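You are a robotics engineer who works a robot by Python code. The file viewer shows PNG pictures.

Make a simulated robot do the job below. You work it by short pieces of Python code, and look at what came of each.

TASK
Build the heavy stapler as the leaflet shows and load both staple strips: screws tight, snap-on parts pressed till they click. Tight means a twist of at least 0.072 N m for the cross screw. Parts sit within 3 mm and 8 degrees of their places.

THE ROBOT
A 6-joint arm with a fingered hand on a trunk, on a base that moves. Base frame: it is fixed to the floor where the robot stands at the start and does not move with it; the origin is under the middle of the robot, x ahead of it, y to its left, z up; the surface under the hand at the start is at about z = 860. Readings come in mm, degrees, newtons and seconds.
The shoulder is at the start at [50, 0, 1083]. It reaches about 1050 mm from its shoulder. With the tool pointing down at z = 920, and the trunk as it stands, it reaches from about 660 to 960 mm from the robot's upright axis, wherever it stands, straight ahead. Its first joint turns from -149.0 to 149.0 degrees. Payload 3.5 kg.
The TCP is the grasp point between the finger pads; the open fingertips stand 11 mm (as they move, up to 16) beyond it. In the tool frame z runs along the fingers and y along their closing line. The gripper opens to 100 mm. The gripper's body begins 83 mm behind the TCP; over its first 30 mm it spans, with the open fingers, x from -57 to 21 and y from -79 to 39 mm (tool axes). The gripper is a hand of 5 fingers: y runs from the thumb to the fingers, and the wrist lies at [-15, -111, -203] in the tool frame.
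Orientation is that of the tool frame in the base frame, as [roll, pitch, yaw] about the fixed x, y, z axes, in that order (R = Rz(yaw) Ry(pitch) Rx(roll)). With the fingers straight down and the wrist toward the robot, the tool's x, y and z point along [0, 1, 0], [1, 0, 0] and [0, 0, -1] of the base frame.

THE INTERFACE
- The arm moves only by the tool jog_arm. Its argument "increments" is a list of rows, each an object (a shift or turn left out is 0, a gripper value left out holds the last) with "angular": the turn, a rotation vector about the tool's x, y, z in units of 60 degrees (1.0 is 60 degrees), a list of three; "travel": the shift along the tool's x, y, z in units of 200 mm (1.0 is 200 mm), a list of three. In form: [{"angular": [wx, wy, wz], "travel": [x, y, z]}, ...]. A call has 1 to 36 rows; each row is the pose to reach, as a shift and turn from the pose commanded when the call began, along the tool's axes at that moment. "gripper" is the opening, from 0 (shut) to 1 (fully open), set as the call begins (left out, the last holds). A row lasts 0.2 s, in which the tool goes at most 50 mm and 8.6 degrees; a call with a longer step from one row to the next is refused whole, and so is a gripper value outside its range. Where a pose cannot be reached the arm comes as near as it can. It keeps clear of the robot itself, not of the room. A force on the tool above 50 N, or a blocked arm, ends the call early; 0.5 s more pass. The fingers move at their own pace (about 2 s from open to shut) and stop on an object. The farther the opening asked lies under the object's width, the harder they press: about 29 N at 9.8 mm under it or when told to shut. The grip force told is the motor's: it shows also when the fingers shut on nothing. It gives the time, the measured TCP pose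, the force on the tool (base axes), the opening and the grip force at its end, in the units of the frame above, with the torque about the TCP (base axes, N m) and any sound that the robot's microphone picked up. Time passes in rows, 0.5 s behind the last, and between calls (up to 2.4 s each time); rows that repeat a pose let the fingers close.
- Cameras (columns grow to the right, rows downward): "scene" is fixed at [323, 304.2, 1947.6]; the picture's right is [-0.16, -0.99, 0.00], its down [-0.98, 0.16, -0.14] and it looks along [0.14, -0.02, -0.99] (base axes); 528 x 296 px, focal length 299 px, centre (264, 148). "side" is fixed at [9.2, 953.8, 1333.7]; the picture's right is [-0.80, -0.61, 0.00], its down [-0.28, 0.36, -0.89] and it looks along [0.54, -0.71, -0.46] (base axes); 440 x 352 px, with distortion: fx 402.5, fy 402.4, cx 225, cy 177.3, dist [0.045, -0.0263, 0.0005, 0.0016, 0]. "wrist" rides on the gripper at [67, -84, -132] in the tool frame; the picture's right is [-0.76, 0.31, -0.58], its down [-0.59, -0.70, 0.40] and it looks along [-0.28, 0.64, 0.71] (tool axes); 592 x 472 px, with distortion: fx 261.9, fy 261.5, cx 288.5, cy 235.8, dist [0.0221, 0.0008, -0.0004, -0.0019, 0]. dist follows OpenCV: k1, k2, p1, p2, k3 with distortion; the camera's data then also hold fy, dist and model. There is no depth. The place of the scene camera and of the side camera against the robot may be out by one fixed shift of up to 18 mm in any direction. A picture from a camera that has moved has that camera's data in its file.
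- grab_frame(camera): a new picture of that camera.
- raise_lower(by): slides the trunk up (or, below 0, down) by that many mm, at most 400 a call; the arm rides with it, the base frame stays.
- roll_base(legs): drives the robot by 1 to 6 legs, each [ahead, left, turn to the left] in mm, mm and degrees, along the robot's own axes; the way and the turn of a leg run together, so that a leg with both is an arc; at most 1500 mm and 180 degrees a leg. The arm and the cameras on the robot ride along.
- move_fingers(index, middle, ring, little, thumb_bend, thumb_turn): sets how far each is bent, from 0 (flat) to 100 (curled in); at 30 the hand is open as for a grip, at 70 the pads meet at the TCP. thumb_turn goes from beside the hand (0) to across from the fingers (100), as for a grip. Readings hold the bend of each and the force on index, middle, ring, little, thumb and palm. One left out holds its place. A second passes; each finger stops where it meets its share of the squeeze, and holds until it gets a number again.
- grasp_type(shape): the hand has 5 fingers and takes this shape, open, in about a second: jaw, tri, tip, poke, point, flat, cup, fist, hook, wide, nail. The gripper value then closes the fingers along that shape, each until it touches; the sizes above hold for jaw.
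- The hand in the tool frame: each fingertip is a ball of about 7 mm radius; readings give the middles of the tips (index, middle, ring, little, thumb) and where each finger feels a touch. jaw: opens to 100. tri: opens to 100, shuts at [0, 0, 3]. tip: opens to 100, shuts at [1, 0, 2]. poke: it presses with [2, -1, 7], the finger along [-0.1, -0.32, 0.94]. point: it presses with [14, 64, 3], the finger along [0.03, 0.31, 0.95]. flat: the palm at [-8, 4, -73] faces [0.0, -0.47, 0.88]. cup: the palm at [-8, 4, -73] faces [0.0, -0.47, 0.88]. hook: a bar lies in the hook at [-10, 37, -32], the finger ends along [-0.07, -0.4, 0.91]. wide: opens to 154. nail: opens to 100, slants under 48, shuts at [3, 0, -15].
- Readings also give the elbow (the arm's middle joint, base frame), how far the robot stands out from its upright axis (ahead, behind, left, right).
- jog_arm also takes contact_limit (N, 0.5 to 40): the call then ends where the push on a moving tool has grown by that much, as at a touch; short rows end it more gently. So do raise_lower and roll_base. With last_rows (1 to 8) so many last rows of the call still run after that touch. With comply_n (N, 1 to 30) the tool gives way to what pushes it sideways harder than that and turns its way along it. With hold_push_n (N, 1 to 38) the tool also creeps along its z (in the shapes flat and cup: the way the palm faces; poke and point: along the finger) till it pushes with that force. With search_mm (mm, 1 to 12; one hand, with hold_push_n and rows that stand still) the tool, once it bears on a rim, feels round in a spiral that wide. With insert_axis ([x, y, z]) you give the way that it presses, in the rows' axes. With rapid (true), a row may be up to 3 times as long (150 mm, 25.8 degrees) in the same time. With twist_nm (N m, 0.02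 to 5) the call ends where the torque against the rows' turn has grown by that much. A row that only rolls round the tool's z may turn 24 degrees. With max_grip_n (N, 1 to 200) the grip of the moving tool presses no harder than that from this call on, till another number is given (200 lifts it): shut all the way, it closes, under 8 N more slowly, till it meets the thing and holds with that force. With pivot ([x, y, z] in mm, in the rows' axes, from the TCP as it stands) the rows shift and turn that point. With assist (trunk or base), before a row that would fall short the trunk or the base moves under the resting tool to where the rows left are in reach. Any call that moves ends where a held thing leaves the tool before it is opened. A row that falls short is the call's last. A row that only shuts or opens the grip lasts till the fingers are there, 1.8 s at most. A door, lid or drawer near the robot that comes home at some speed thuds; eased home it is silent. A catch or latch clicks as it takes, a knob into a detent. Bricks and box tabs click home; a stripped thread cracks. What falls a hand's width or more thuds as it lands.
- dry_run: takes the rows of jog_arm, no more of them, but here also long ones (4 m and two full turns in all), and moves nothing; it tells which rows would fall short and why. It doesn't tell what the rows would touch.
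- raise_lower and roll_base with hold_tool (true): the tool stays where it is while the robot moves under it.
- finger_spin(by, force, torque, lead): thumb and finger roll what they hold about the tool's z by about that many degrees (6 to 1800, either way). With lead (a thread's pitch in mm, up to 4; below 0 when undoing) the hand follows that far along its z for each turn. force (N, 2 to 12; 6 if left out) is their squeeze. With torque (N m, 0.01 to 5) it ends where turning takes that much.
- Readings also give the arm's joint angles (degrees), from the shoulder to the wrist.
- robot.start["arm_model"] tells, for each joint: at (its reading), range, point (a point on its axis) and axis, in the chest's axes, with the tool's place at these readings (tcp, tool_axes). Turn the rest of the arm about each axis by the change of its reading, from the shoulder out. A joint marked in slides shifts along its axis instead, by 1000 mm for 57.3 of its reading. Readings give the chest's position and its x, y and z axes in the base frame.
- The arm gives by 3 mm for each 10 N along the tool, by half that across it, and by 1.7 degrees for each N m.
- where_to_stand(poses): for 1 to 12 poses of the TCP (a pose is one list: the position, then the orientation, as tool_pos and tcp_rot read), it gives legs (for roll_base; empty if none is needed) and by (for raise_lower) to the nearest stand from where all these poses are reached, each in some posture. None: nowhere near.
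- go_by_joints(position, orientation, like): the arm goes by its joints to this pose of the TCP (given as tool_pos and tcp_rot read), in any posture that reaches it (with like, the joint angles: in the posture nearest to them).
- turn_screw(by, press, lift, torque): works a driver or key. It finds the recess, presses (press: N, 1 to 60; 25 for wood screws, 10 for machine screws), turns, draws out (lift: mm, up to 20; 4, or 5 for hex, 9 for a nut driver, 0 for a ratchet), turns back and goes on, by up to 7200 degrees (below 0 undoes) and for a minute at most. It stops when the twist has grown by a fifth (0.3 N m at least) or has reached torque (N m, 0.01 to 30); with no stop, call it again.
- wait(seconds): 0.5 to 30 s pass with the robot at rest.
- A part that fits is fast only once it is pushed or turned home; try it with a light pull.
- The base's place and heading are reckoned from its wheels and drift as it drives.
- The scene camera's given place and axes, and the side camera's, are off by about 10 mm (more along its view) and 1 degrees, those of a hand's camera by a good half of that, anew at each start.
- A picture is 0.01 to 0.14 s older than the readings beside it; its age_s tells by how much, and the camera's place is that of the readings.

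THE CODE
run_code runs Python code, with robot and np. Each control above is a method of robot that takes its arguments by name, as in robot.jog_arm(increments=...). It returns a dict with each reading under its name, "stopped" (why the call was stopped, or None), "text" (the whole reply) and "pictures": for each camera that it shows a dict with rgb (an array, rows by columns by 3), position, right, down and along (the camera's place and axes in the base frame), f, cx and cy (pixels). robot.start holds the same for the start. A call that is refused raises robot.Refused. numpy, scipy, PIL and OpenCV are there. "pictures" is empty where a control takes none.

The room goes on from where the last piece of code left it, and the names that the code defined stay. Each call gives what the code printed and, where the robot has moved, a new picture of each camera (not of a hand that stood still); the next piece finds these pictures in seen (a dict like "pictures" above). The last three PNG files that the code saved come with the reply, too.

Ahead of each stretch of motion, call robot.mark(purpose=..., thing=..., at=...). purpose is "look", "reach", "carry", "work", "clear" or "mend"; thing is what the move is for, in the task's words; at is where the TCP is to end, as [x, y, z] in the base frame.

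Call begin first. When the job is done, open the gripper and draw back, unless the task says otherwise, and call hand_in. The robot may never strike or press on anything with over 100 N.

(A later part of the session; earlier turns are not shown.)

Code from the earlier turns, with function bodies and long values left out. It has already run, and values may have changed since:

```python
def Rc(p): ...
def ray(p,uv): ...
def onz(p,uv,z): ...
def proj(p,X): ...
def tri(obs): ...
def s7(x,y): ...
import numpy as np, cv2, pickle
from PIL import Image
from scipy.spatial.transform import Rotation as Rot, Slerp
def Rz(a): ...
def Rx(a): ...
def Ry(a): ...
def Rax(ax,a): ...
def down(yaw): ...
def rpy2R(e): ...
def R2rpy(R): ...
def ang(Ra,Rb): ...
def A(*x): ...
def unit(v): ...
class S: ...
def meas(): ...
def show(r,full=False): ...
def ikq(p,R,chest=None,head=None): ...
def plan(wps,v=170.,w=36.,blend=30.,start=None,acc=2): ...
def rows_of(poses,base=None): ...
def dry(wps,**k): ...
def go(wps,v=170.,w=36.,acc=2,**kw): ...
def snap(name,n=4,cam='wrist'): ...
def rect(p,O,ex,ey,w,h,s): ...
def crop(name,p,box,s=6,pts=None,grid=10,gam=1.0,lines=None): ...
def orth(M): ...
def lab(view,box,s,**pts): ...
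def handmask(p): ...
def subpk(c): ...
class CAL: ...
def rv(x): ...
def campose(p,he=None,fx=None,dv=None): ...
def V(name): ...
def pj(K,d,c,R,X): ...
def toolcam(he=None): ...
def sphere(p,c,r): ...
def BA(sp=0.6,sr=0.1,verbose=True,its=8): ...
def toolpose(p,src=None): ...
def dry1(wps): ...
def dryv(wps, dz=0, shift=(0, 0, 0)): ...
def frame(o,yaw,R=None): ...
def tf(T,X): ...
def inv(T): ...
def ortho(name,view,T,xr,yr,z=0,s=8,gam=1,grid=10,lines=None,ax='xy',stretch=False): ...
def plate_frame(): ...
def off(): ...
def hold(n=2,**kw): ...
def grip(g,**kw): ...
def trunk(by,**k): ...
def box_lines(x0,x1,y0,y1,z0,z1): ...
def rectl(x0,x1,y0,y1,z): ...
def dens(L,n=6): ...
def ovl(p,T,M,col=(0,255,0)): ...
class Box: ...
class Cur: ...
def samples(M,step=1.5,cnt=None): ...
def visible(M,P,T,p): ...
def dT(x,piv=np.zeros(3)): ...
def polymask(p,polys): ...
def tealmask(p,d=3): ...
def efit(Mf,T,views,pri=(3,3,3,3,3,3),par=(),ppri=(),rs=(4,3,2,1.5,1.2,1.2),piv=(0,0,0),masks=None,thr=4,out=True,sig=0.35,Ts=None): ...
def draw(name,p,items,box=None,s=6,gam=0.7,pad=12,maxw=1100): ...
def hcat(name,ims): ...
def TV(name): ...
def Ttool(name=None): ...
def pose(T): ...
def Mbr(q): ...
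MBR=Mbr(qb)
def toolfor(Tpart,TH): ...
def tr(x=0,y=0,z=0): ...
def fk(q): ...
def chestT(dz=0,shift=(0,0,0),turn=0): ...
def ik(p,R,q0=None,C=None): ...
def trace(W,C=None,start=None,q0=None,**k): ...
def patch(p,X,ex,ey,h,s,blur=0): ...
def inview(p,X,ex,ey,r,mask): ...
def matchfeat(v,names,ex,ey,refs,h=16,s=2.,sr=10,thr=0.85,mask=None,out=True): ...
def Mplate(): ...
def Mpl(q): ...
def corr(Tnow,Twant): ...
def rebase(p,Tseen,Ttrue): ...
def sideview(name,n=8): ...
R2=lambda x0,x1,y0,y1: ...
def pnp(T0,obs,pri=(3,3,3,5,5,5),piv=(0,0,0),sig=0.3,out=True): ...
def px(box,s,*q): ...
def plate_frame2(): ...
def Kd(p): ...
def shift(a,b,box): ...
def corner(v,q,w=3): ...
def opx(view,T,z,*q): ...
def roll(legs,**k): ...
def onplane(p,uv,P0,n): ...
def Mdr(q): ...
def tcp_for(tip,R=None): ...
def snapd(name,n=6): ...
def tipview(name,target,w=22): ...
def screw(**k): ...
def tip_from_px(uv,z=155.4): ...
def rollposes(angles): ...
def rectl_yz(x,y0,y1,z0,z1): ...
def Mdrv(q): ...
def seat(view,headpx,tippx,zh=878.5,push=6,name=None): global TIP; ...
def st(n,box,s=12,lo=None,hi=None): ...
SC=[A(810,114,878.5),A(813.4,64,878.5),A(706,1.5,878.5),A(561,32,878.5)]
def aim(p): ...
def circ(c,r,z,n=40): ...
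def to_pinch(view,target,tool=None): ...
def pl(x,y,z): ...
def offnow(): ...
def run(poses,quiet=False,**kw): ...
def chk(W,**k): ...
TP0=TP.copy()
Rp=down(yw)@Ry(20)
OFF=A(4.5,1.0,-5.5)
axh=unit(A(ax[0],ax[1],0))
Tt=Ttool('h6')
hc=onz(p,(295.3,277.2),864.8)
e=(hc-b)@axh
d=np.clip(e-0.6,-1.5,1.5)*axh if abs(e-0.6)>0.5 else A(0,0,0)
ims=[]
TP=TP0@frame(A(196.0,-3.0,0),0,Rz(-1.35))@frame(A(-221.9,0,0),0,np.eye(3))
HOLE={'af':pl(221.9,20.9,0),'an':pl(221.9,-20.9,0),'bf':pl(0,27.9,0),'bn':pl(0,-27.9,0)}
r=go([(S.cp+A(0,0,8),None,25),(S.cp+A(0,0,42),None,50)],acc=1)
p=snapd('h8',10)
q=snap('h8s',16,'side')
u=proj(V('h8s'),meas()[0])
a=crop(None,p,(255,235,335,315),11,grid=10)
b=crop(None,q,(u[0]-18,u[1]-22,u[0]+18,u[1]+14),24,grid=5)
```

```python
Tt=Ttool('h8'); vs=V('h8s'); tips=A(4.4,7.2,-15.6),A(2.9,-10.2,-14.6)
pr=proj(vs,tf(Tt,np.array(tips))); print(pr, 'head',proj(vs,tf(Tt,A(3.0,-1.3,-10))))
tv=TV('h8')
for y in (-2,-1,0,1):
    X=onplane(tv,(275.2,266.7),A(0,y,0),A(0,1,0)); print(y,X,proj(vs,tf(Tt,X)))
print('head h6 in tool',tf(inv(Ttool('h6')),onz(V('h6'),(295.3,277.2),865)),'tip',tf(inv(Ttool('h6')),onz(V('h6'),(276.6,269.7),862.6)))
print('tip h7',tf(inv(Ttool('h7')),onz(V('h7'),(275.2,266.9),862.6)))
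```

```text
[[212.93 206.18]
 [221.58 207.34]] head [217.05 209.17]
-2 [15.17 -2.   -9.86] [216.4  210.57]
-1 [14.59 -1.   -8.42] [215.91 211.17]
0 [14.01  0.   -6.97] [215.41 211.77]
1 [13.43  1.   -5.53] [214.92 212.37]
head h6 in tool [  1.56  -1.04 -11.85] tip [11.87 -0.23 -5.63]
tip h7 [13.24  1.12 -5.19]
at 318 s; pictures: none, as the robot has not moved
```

```python
ST=A(13.8,0.2,-6.7); sax=unit(A(np.sin(np.radians(62)),0.08,np.cos(np.radians(62))))
def align(R0,s,w=A(0,0,-1)):
    a=R0@s; v=np.cross(a,w); return Rot.from_rotvec(unit(v)*np.arcsin(np.linalg.norm(v))).as_matrix()@R0
Rq=align(down(22)@Ry(-62),sax); print(Rq)
ZA=880.4
tgt=A(*HOLE['an'][:2],ZA+9)
mid=(S.cp+aim(tgt-Rq@ST))/2+A(0,0,16)
W=[(mid,down(25)@Ry(-25)),(aim(tgt+A(0,0,10)-Rq@ST),Rq),(aim(tgt-Rq@ST),Rq,40)]
print(chk(W)); trace(W); dry(W)
print('cam',aim(tgt-Rq@ST)+Rq@A(67,-84,-132), tf(inv(TP),tgt-Rq@ST+Rq@A(67,-84,-132)))
```

```text
[[-0.24  0.92  0.3 ]
 [ 0.41  0.37 -0.83]
 [-0.88 -0.08 -0.47]]
True
n 15 min [-61.3  75.4   0.    2.1 -65.6 -84.4   2.4] max [-33.   82.7   0.    9.4  17.  -41.5  31.6] end [-61.3  75.4   0.    9.4 -65.6 -84.3  27.4] bad []
15 every row is in reach
fingertips at the last pose, as now bent (base frame): [[391.0, 456.0, 902.0], [366.0, 464.0, 925.0], [365.0, 464.0, 943.0], [366.0, 466.0, 954.0], [376.0, 449.0, 903.0]]
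cam [253.68 543.46 913.43] [ 115.83 -139.33   31.56]
at 318 s; pictures: scene, wrist, side
```

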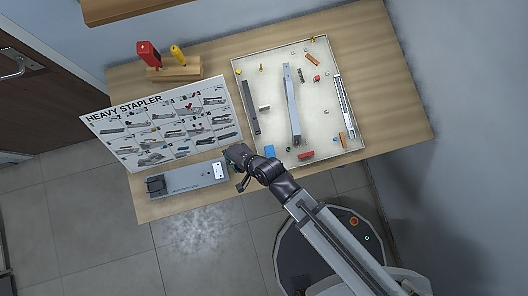

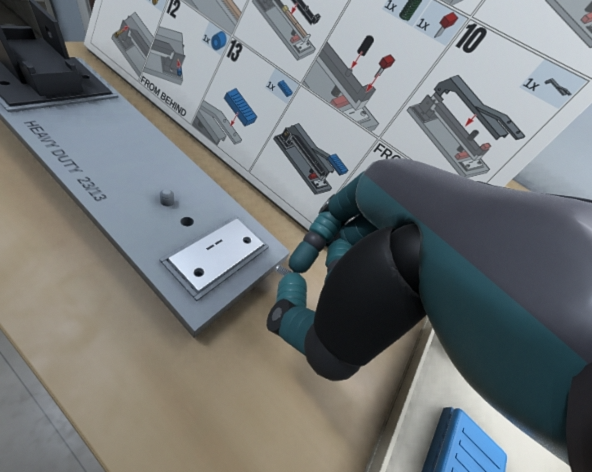

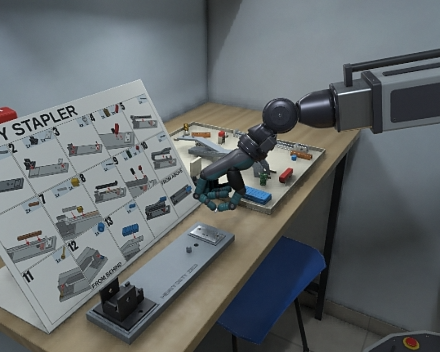

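```python
r=go(W,v=120,w=38); print(r['fingertips'],r['finger forces'])
p=snapd('h9',10)
hp=A(*HOLE['an'][:2],ZA)
a=crop(None,p,(235,225,325,315),11,grid=10,pts=[proj(p,hp),proj(TV('h9'),ST)],lines=[proj(p,circ(hp,3.15,ZA))]); hcat('a.png',[a])
print(tf(Ttool('h9'),ST)-hp)
```

```text
t 321.0 pos [389.6, 438.4, 897.9] rot [-170.6, 61.8, 120.4] F [0.5, 0.5, 0.4] T [0.0, 0.02, 0.02] w 0.5 gf 3.3 stop None
    touch: [[2.7, 3.4, -11.2], -, -, -, [1.1, -3.9, -8.0]] | joints allow a turn about the tool's z of: [60.0, -80.0]
    meas-cmd [ 3.05  0.88 -6.03] [-0.06 -0.18  0.11] q [-61.1, 74.9, 0.0, 9.6, -66.0, -83.6, 27.8] chest z 1183.4
[[4.2, 7.1, -15.6], [-8.3, -16.0, -40.4], [-23.1, -18.0, -49.0], [-32.7, -17.5, -57.4], [1.6, -9.4, -15.8]] [2.8, 0.0, 0.0, 0.0, 2.8, 0.1]
[-1.24 -0.27  8.  ]
at 321 s; pictures: scene, wrist, side, a.png
```

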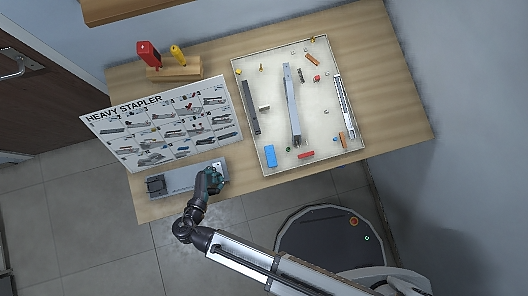

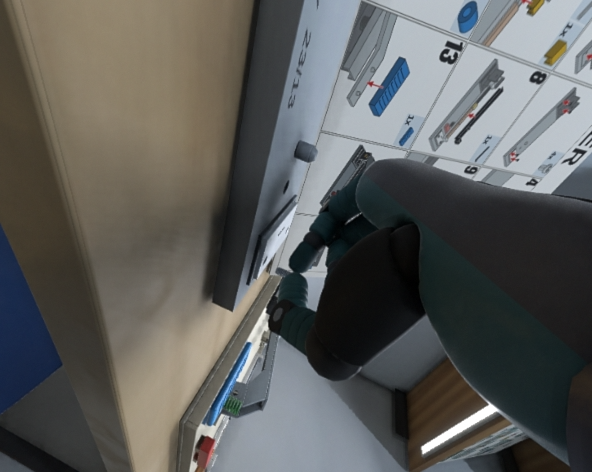

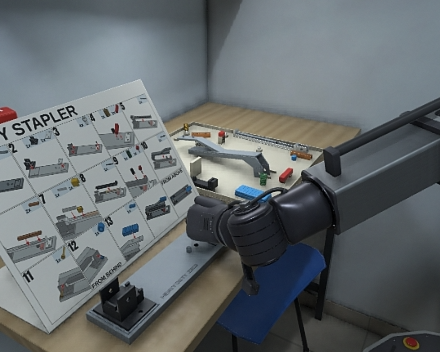

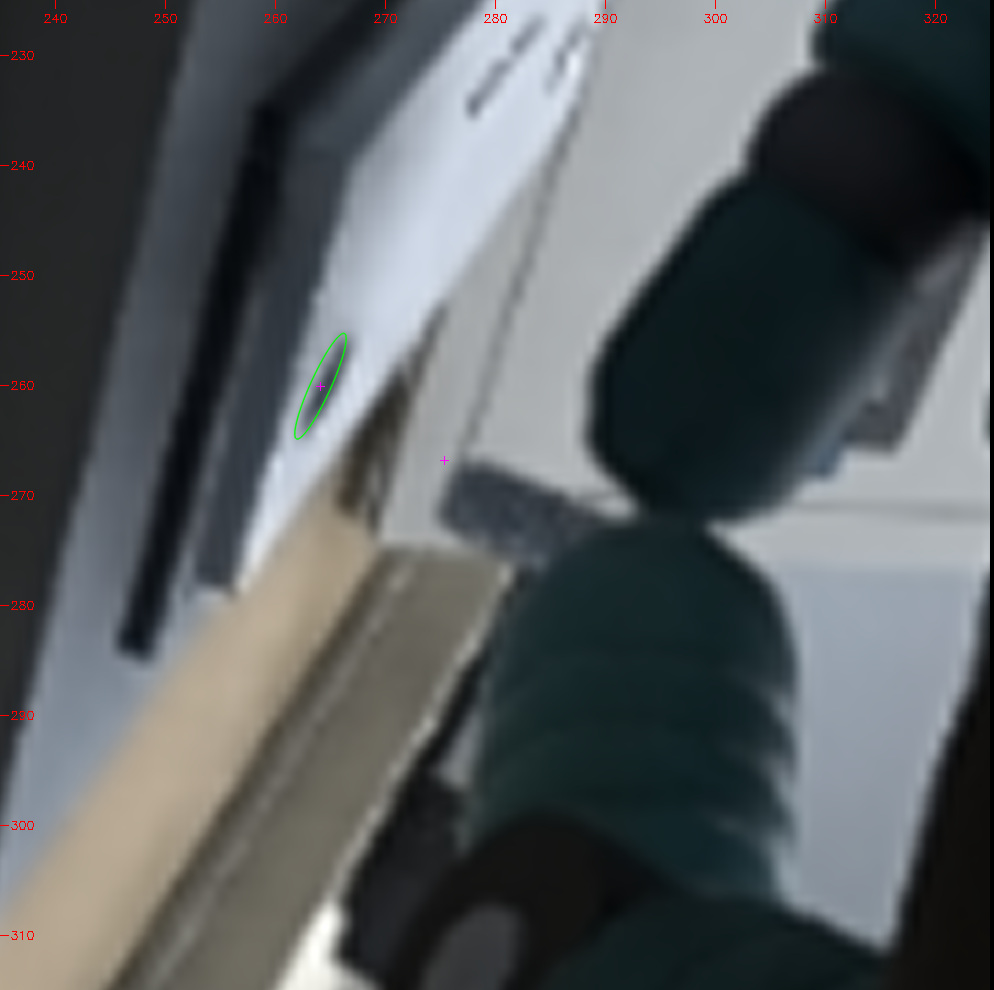

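```python
tv=TV('h9'); c=np.array(tv['position']); v=ray(tv,(275.5,270.3))[0]; g=A(12.1,-0.1,-5.3); ST=c+v*((g-c)@v); print(ST)
d=hp-tf(Ttool('h9'),ST); print(d)
pt=S.cp+A(d[0],d[1],0)
r=go([(pt+A(0,0,d[2]+3),None,20),(pt+A(0,0,d[2]-4.5),None,10)],acc=1,contact_limit=1.5); print(r['fingertips'],r['finger forces'])
p=snapd('h10',10)
a=crop(None,p,(245,235,325,315),12,grid=10,pts=[proj(p,hp),proj(TV('h10'),ST)],lines=[proj(p,circ(hp,3.15,ZA))],gam=0.7); hcat('a.png',[a])
print(tf(Ttool('h10'),ST)-hp)
```

```text
[12.1  -0.59 -4.97]
[ 1.04  2.71 -8.76]
t 322.8 pos [391.0, 440.9, 889.2] rot [-170.6, 61.8, 120.4] F [0.3, 0.2, -1.1] T [-0.02, -0.01, 0.0] w 0.6 gf 2.7 stop stopped in row 6: the force on the tool changed by as much as was asked; the commanded pose now lies on the row's line, as far along as the tool got
    touch: [[0.4, 4.5, -9.8], -, -, -, [0.6, -4.3, -8.4]] | joints allow a turn about the tool's z of: [60.0, -80.0] | stopped in row 6: the force on the tool changed by as much as was asked; the commanded pose now lies on the row's line, as far along as the tool got
    meas-cmd [ 4.5  1.  -5.5] [-0.06 -0.18  0.11] q [-61.1, 74.3, 0.0, 9.9, -66.0, -83.4, 28.4] chest z 1183.4
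[[4.4, 7.8, -15.7], [-8.3, -16.0, -40.4], [-23.1, -18.0, -49.0], [-32.7, -17.5, -57.4], [1.6, -9.4, -15.8]] [3.5, 0.0, 0.0, 0.0, 2.9, 0.0]
[-0.12  0.03  0.23]
at 323 s; pictures: scene, wrist, side, a.png
```

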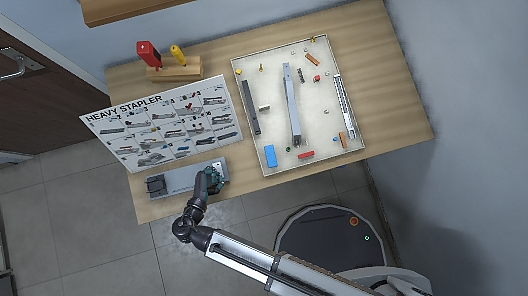

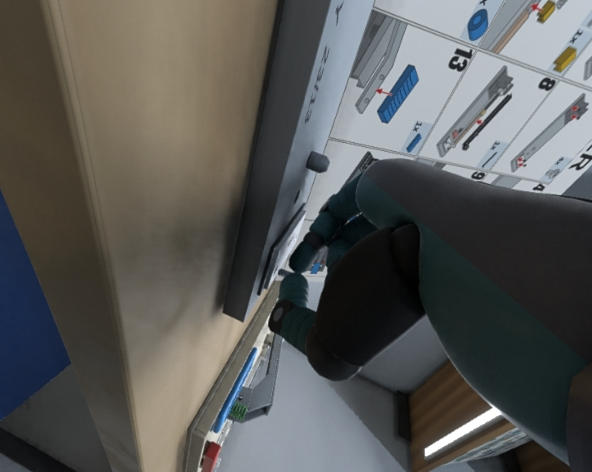

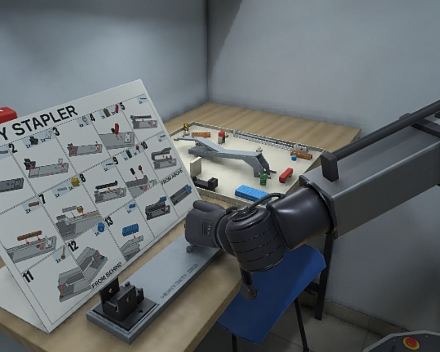

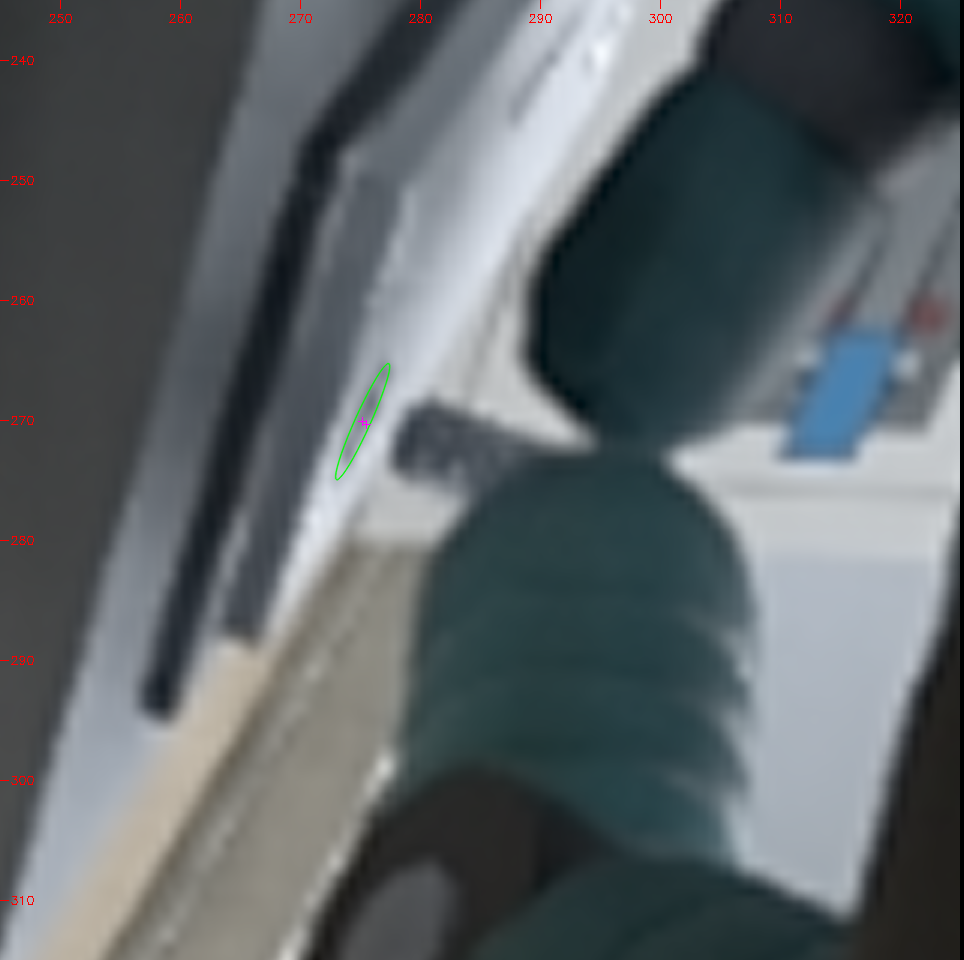

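```python
tv=TV('h10'); ST=onplane(tv,(277.8,271.7),A(0,0.6,0),A(0,1,0)); print(ST)
d=hp-tf(Ttool('h10'),ST); print(d)
pt=S.cp+A(d[0],d[1],0)
r=run([(pt,S.cR)]*2+[(pt+A(0,0,-k),S.cR) for k in np.arange(1.2,-d[2]+4.0,1.2)],contact_limit=1.3); print(r['fingertips'],r['finger forces'])
p=snapd('h11',10)
a=crop(None,p,(245,235,325,315),12,grid=10,pts=[proj(p,hp),proj(TV('h11'),ST)],lines=[proj(p,circ(hp,3.15,ZA))],gam=0.7); hcat('a.png',[a])
print(tf(Ttool('h11'),ST)-hp)
```

```text
[ 9.71  0.6  -3.43]
[-2.02  1.77 -1.53]
t 324.4 pos [389.4, 443.5, 884.2] rot [-170.6, 61.8, 120.4] F [-0.1, 0.8, 0.3] T [-0.02, -0.02, 0.01] w 0.6 gf 3.0 stop None
    touch: [[1.9, 4.1, -9.4], -, -, -, [0.6, -3.9, -9.0]] | joints allow a turn about the tool's z of: [60.0, -80.0]
    meas-cmd [ 4.92  1.83 -5.7 ] [-0.06 -0.18  0.11] q [-61.3, 73.9, 0.0, 10.0, -66.0, -83.4, 28.8] chest z 1183.4
[[4.4, 7.8, -15.7], [-8.3, -16.0, -40.4], [-23.1, -18.0, -49.0], [-32.7, -17.5, -57.4], [1.6, -9.4, -15.8]] [3.8, 0.1, 0.1, 0.1, 3.1, 0.0]
[ 0.62  0.67 -3.15]
at 324 s; pictures: scene, wrist, side, a.png
```

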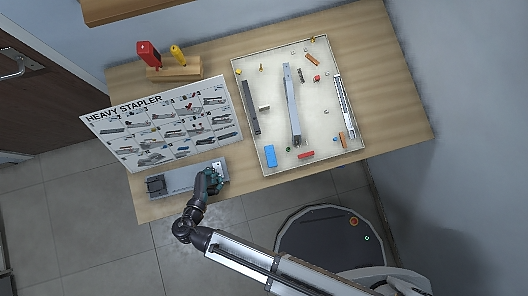

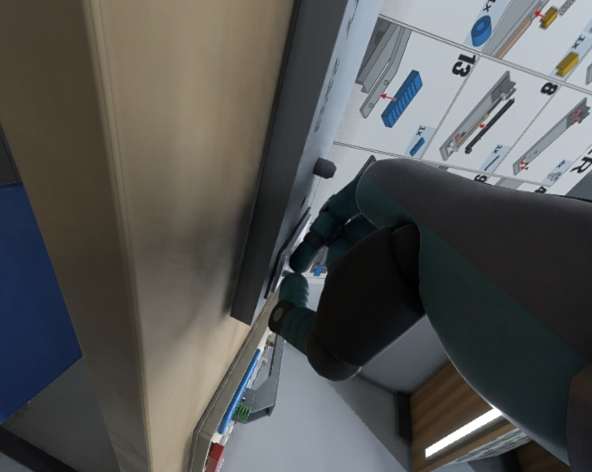

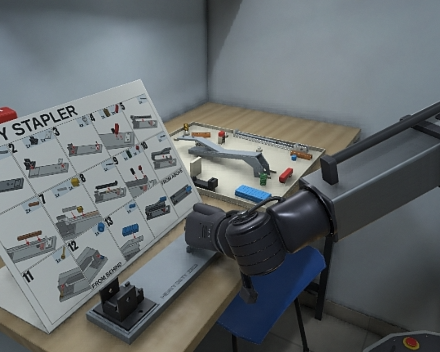

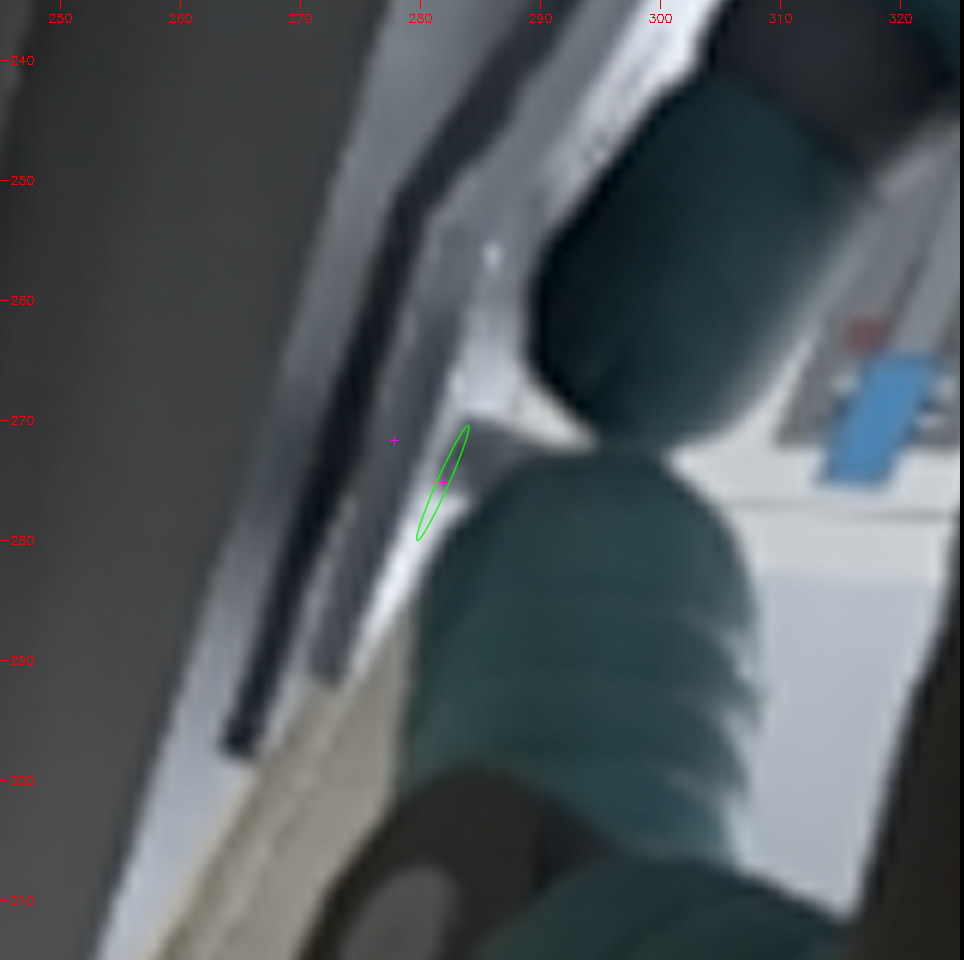

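```python
r=run([(S.cp+A(0,0,-k),S.cR) for k in (1,2)],contact_limit=1.3)
robot.mark(purpose='clear',thing='dropped cross screw',at=list(hp+A(0,0,30)))
r=run([(S.cp,S.cR)]*4,gripper=0.17,max_grip_n=200); print(r['fingertips'])
p=snapd('h12',6)
a=crop(None,p,(245,235,325,315),12,grid=10,lines=[proj(p,circ(hp,3.15,ZA))],gam=0.7); hcat('a.png',[a])
```

```text
t 325.5 pos [389.4, 443.4, 884.0] rot [-170.6, 61.8, 120.4] F [0.1, -0.1, 1.0] T [0.03, -0.01, 0.01] w 0.7 gf 3.5 stop stopped in row 2: the force on the tool changed by as much as was asked; the commanded pose now lies on the row's line, as far along as the tool got
    touch: [[3.5, 5.1, -10.2], -, -, -, [1.1, -4.0, -9.3]] | joints allow a turn about the tool's z of: [60.0, -80.0] | stopped in row 2: the force on the tool changed by as much as was asked; the commanded pose now lies on the row's line, as far along as the tool got
    meas-cmd [ 4.5  1.  -5.5] [-0.06 -0.18  0.11] q [-61.3, 73.9, 0.0, 10.0, -66.0, -83.4, 28.8] chest z 1183.4
t 327.6 pos [389.6, 443.3, 884.2] rot [-170.7, 61.8, 120.4] F [0.7, 0.8, 1.9] T [0.0, -0.03, 0.01] w 19.7 gf 0.1 stop None
    mean force: [-0.11, 0.1, 1.79] | touch: [[5.9, 17.3, -5.4], -, -, -, -] | joints allow a turn about the tool's z of: [60.0, -80.0]
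    meas-cmd [ 4.7  0.9 -5.3] [-0.03 -0.22  0.2 ] q [-61.3, 73.9, 0.0, 10.0, -66.0, -83.4, 28.9] chest z 1183.4
[[3.8, 17.5, -13.4], [-7.4, -10.9, -32.8], [-23.2, -15.9, -41.3], [-32.9, -15.2, -49.3], [3.0, -17.3, -15.1]]
at 328 s; pictures: scene, wrist, side, a.png
```

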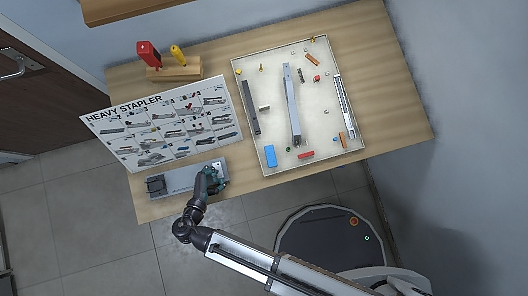

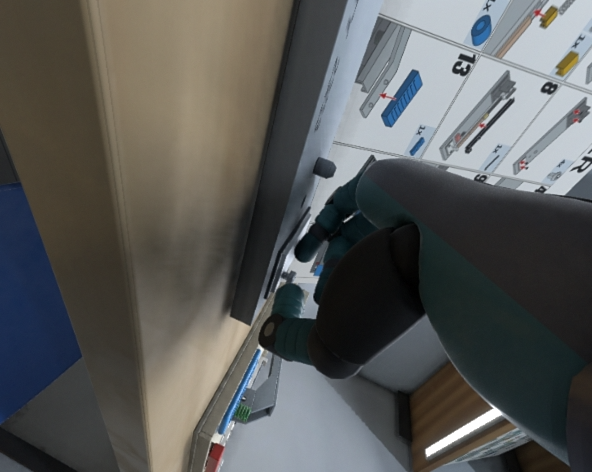

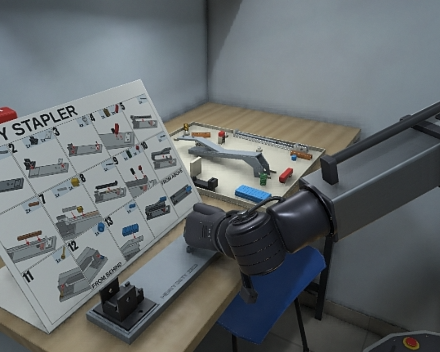

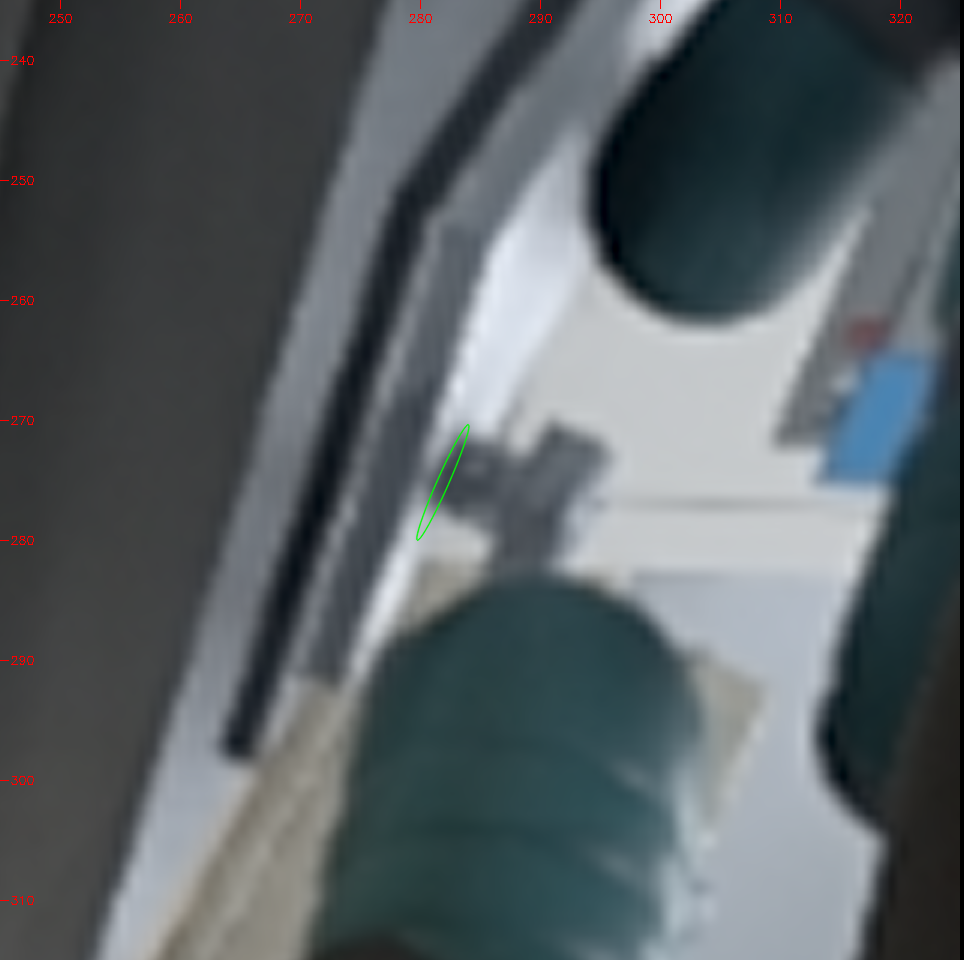

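```python
NP=A(3.0,-1.0,-6.6); R1=down(22)
robot.mark(purpose='reach',thing='cross screw in the near anvil hole',at=list(hp+A(0,0,-1)))
top=hp+A(0,0,7.3)
W=[(S.cp+A(0,0,14),None,50),(aim(top+A(0,0,16)-(down(22)@Ry(-30))@NP),down(22)@Ry(-30)),(aim(top+A(0,0,10)-R1@NP),R1)]
print(chk(W))
r=go(W,v=80,w=38); print(r['fingertips'])
p=snapd('h13',10)
a=crop(None,p,(240,240,320,320),12,grid=10,lines=[proj(p,circ(hp,4.5,ZA+7.3))],pts=[proj(p,top)]); hcat('a.png',[a])
```

```text
True
t 330.5 pos [388.8, 446.4, 892.1] rot [179.5, 0.4, 112.0] F [0.3, 0.0, -0.6] T [0.0, 0.02, 0.02] w 17.7 gf 0.1 stop None
    joints allow a turn about the tool's z of: [120.0, -170.0]
    meas-cmd [ 5.32 -0.01 -4.5 ] [-0.18 -0.61  0.  ] q [-46.5, 80.4, 0.0, 3.0, -20.2, -47.5, 33.7] chest z 1183.4
[[2.5, 16.8, -14.1], [-7.4, -10.9, -32.8], [-23.2, -15.9, -41.3], [-32.9, -15.2, -49.3], [1.4, -16.2, -15.2]]
at 330 s; pictures: scene, wrist, side, a.png
```

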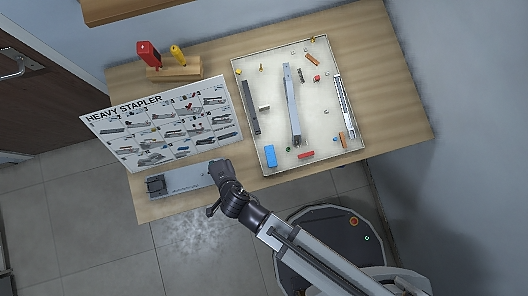

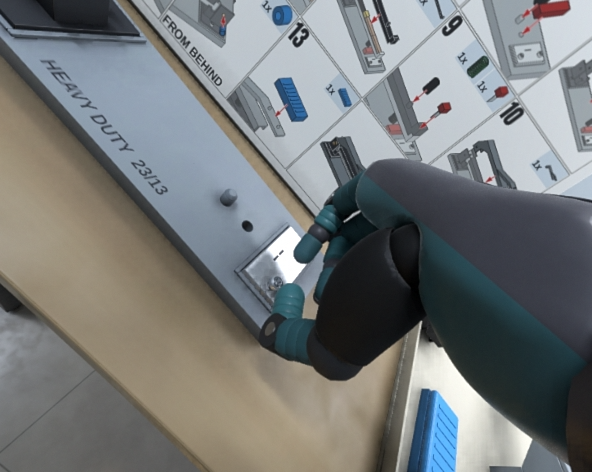

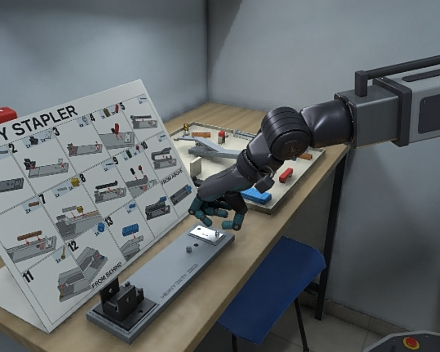

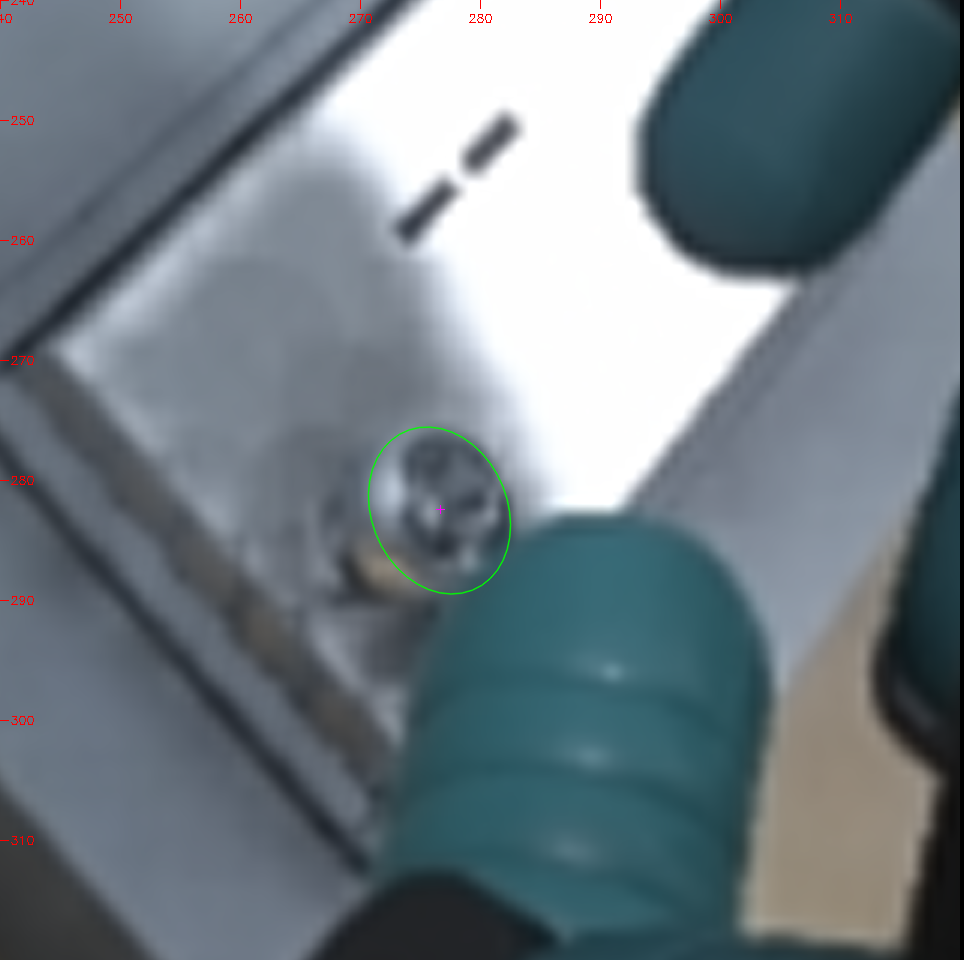

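```python
h=onz(p,(277.2,282.0),top[2]); d=h+A(0,0,-2.3)-tf(Ttool('h13'),A(2.8,-0.6,-6.6)); print(h,d)
r=go([(S.cp+d,None)],v=30,acc=1)
robot.mark(purpose='work',thing='cross screw in the near anvil hole',at=list(meas()[0]))
def spin(**k):
    r=robot.finger_spin(**k); S.last=r; S.cp=meas()[0]-OFF; show(r); print(r['fingertips']); return r
OFF=offnow(); r=spin(by=360,force=5,lead=0.7,torque=0.05)
p=snapd('h14',10)
q=snap('h14s',16,'side'); q['fixed']='side'; u=proj(V('h14s'),hp)
a=crop(None,p,(250,240,330,320),11,grid=10,lines=[proj(p,circ(hp,4.5,ZA+7.3))]); b=crop(None,q,(u[0]-18,u[1]-22,u[0]+18,u[1]+14),24,grid=5)
hcat('a.png',[a,b])
```

```text
[387.66 449.98 887.7 ] [ -0.28   0.99 -13.51]
t 331.6 pos [388.6, 447.8, 877.4] rot [179.5, 0.4, 112.0] F [-0.4, -0.6, 0.4] T [0.01, -0.03, -0.01] w 17.7 gf 0.2 stop None
    joints allow a turn about the tool's z of: [130.0, -170.0]
    meas-cmd [ 5.4   0.4  -5.69] [-0.18 -0.61  0.  ] q [-46.6, 79.0, 0.0, 3.2, -20.9, -46.2, 34.7] chest z 1183.4
t 350.5 pos [388.7, 448.3, 877.6] rot [179.9, 0.2, 112.0] F [0.2, -0.2, 0.1] T [0.05, -0.01, 0.0] w 9.3 gf 0.1 stop None
    mean force: [-0.97, -0.71, 1.22] | fingers rolled: 362.0 | strokes: 8
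[[6.9, 10.7, -15.6], [-7.6, -13.0, -36.8], [-23.3, -17.4, -43.0], [-33.3, -16.6, -52.3], [1.1, -12.5, -17.1]]
at 351 s; pictures: scene, wrist, side, a.png
```

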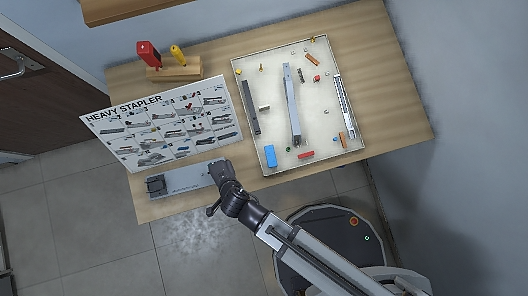

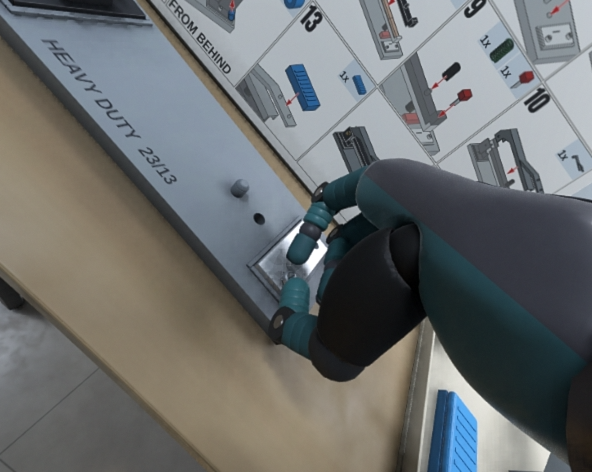

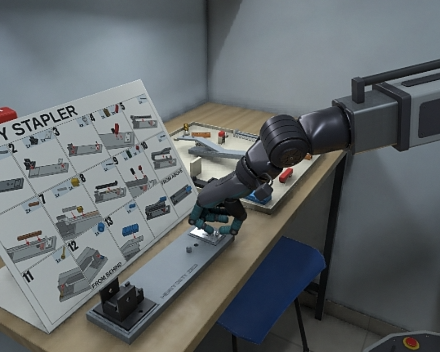

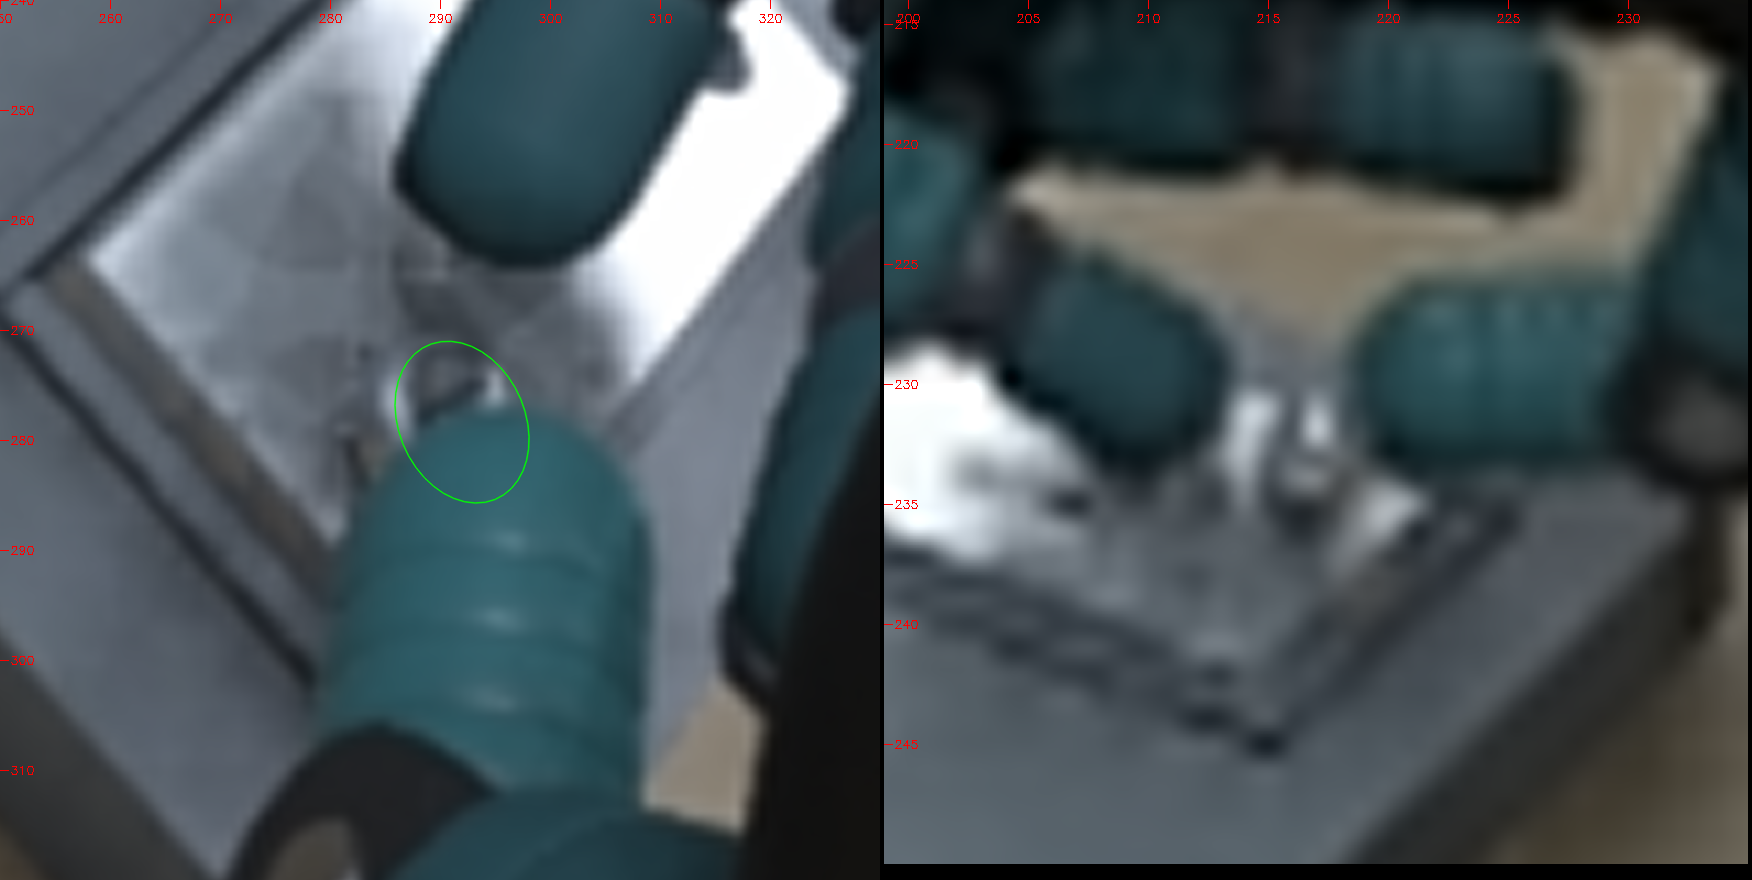

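```python
try:
    for m in MBR: print(type(m).__name__, getattr(m,'__dict__',m))
except Exception as e: print(e,MBR)
a=crop(None,S.views['h8'],(0,0,140,120),7,grid=20,gam=0.55); b=crop(None,S.views['g11'],(205,0,305,100),8.4,grid=20,gam=0.55)
hcat('a.png',[a,b])
q=S.views['h14s']; crop('b.png',q,(80,265,170,345),12,grid=10,gam=0.55)
```

```text
Box {'lo': array([-34.  , -36.16,   0.  ]), 'hi': array([25.97, 36.16,  3.23]), 'T': array([[1., 0., 0., 0.],
       [0., 1., 0., 0.],
       [0., 0., 1., 0.],
       [0., 0., 0., 1.]]), 'e': True}
Box {'lo': array([-29.75,  15.73,   3.23]), 'hi': array([ 3.66, 18.74, 46.79]), 'T': array([[1., 0., 0., 0.],
       [0., 1., 0., 0.],
       [0., 0., 1., 0.],
       [0., 0., 0., 1.]]), 'e': True}
Box {'lo': array([-29.75, -18.74,   3.23]), 'hi': array([  3.66, -15.73,  46.79]), 'T': array([[1., 0., 0., 0.],
       [0., 1., 0., 0.],
       [0., 0., 1., 0.],
       [0., 0., 0., 1.]]), 'e': True}
Box {'lo': array([-29.75, -15.22,   3.23]), 'hi': array([21.71, 15.22, 20.98]), 'T': array([[1., 0., 0., 0.],
       [0., 1., 0., 0.],
       [0., 0., 1., 0.],
       [0., 0., 0., 1.]]), 'e': True}
Box {'lo': array([-29.75, -12.  ,  20.98]), 'hi': array([-26.75,  12.  ,  28.98]), 'T': array([[1., 0., 0., 0.],
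       [0., 1., 0., 0.],
       [0., 0., 1., 0.],
       [0., 0., 0., 1.]]), 'e': False}
Box {'lo': array([16.  ,  9.  , 20.98]), 'hi': array([22.  , 14.  , 24.98]), 'T': array([[1., 0., 0., 0.],
       [0., 1., 0., 0.],
       [0., 0., 1., 0.],
       [0., 0., 0., 1.]]), 'e': False}
Box {'lo': array([ 16.  , -14.  ,  20.98]), 'hi': array([22.  , -9.  , 24.98]), 'T': array([[1., 0., 0., 0.],
       [0., 1., 0., 0.],
       [0., 0., 1., 0.],
       [0., 0., 0., 1.]]), 'e': False}
at 351 s; pictures: a.png, b.png
```

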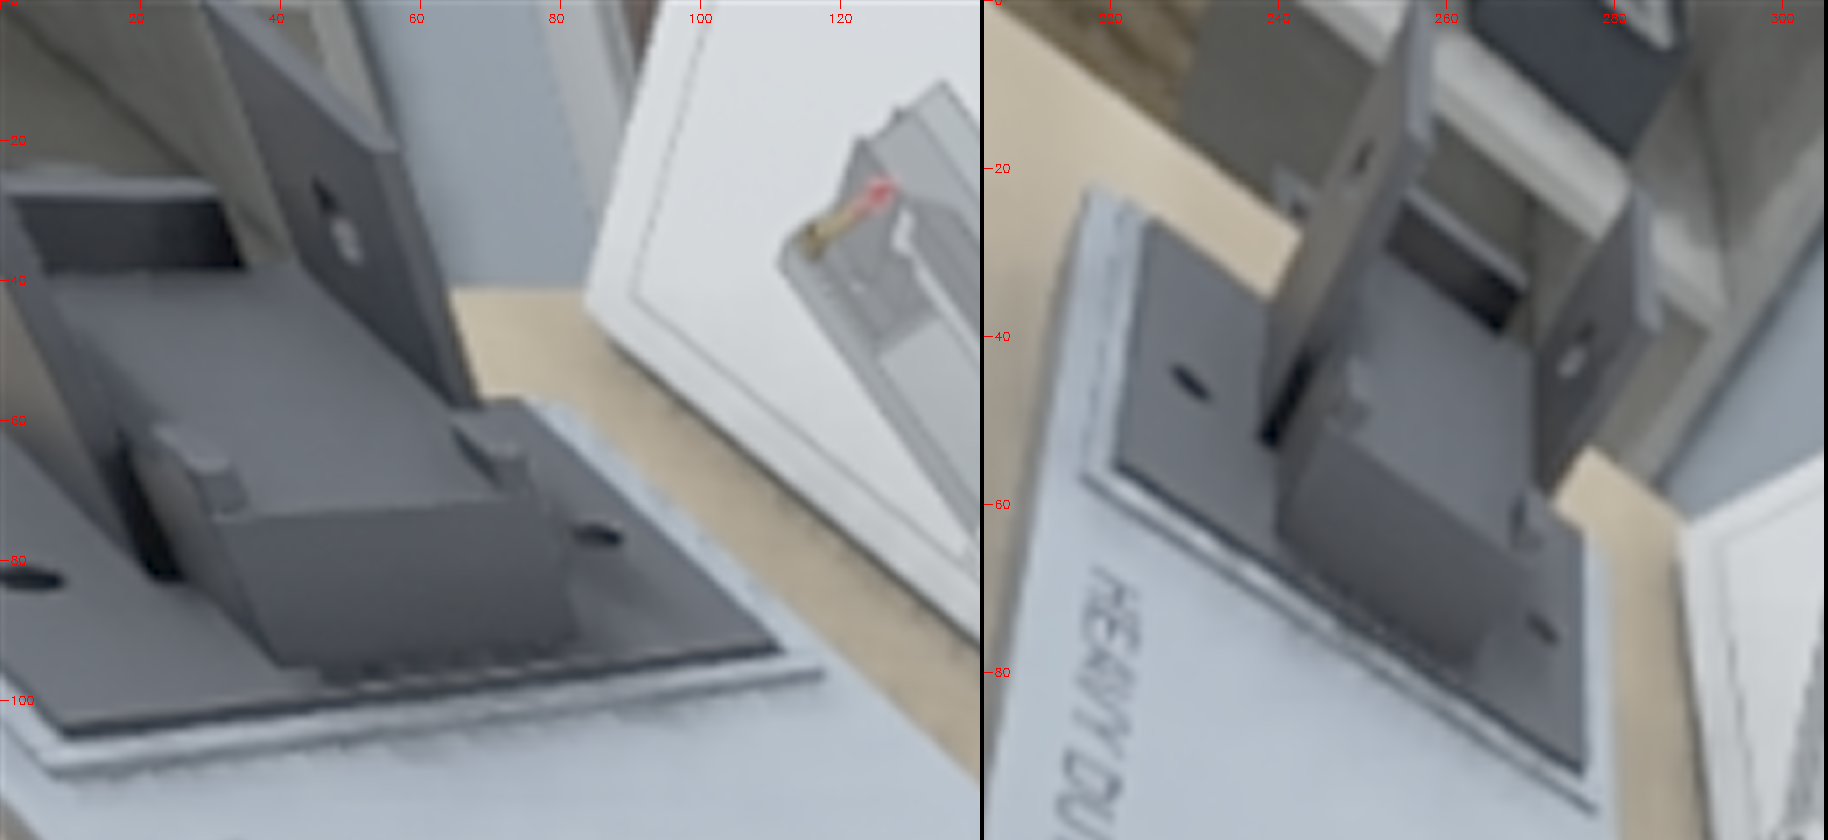

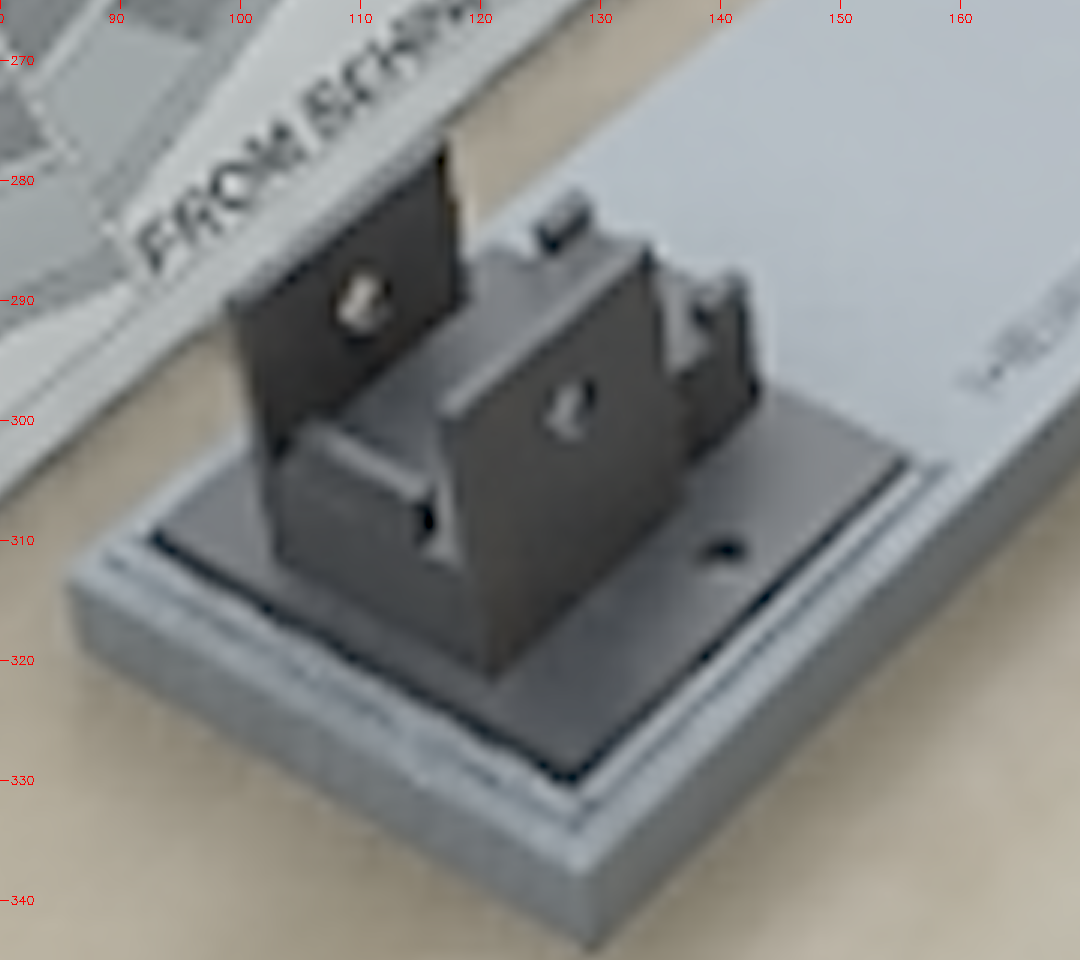

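```python
robot.mark(purpose='reach',thing='second cross screw',at=list(SC[3]))
OFF=A(5.0,0.7,-5.3); R0=down(6.7)
W=[(S.cp+A(0,0,22),None,70),(A(420,370,945),down(16)),(A(510,150,962),None),(aim(SC[3]+A(0,8,45)-R0@NP),R0),(aim(SC[3]+A(0,0,19)-R0@NP),None,80)]
print(chk(W))
r=go(W,v=220,gripper=0.2); print(r['fingertips'])
p=snapd('i1',10); u=proj(p,SC[3])
a=crop(None,p,(u[0]-30,u[1]-28,u[0]+30,u[1]+28),17,grid=5,pts=[u]); hcat('a.png',[a])
```

```text
NOT OK (7, {'L': 481, 'el': np.float64(-3.5), 'az': np.float64(27.3), 'j6': np.float64(49.7), 'ok': False}) 3
False
t 354.5 pos [560.7, 28.0, 894.2] rot [179.5, 0.1, 96.8] F [0.3, -0.9, 0.1] T [-0.03, -0.01, -0.03] w 20.6 gf 0.0 stop None
    joints allow a turn about the tool's z of: [150.0, -140.0]
    meas-cmd [ 4.56 -0.24 -2.  ] [-0.04 -0.51  0.1 ] q [1.1, 80.4, 0.0, 2.9, 6.9, -43.5, -11.4] chest z 1183.2
[[2.9, 16.3, -14.1], [-9.4, -12.1, -32.9], [-23.1, -16.4, -41.5], [-32.4, -16.2, -49.4], [3.0, -18.5, -15.4]]
at 355 s; pictures: scene, wrist, side, a.png
```

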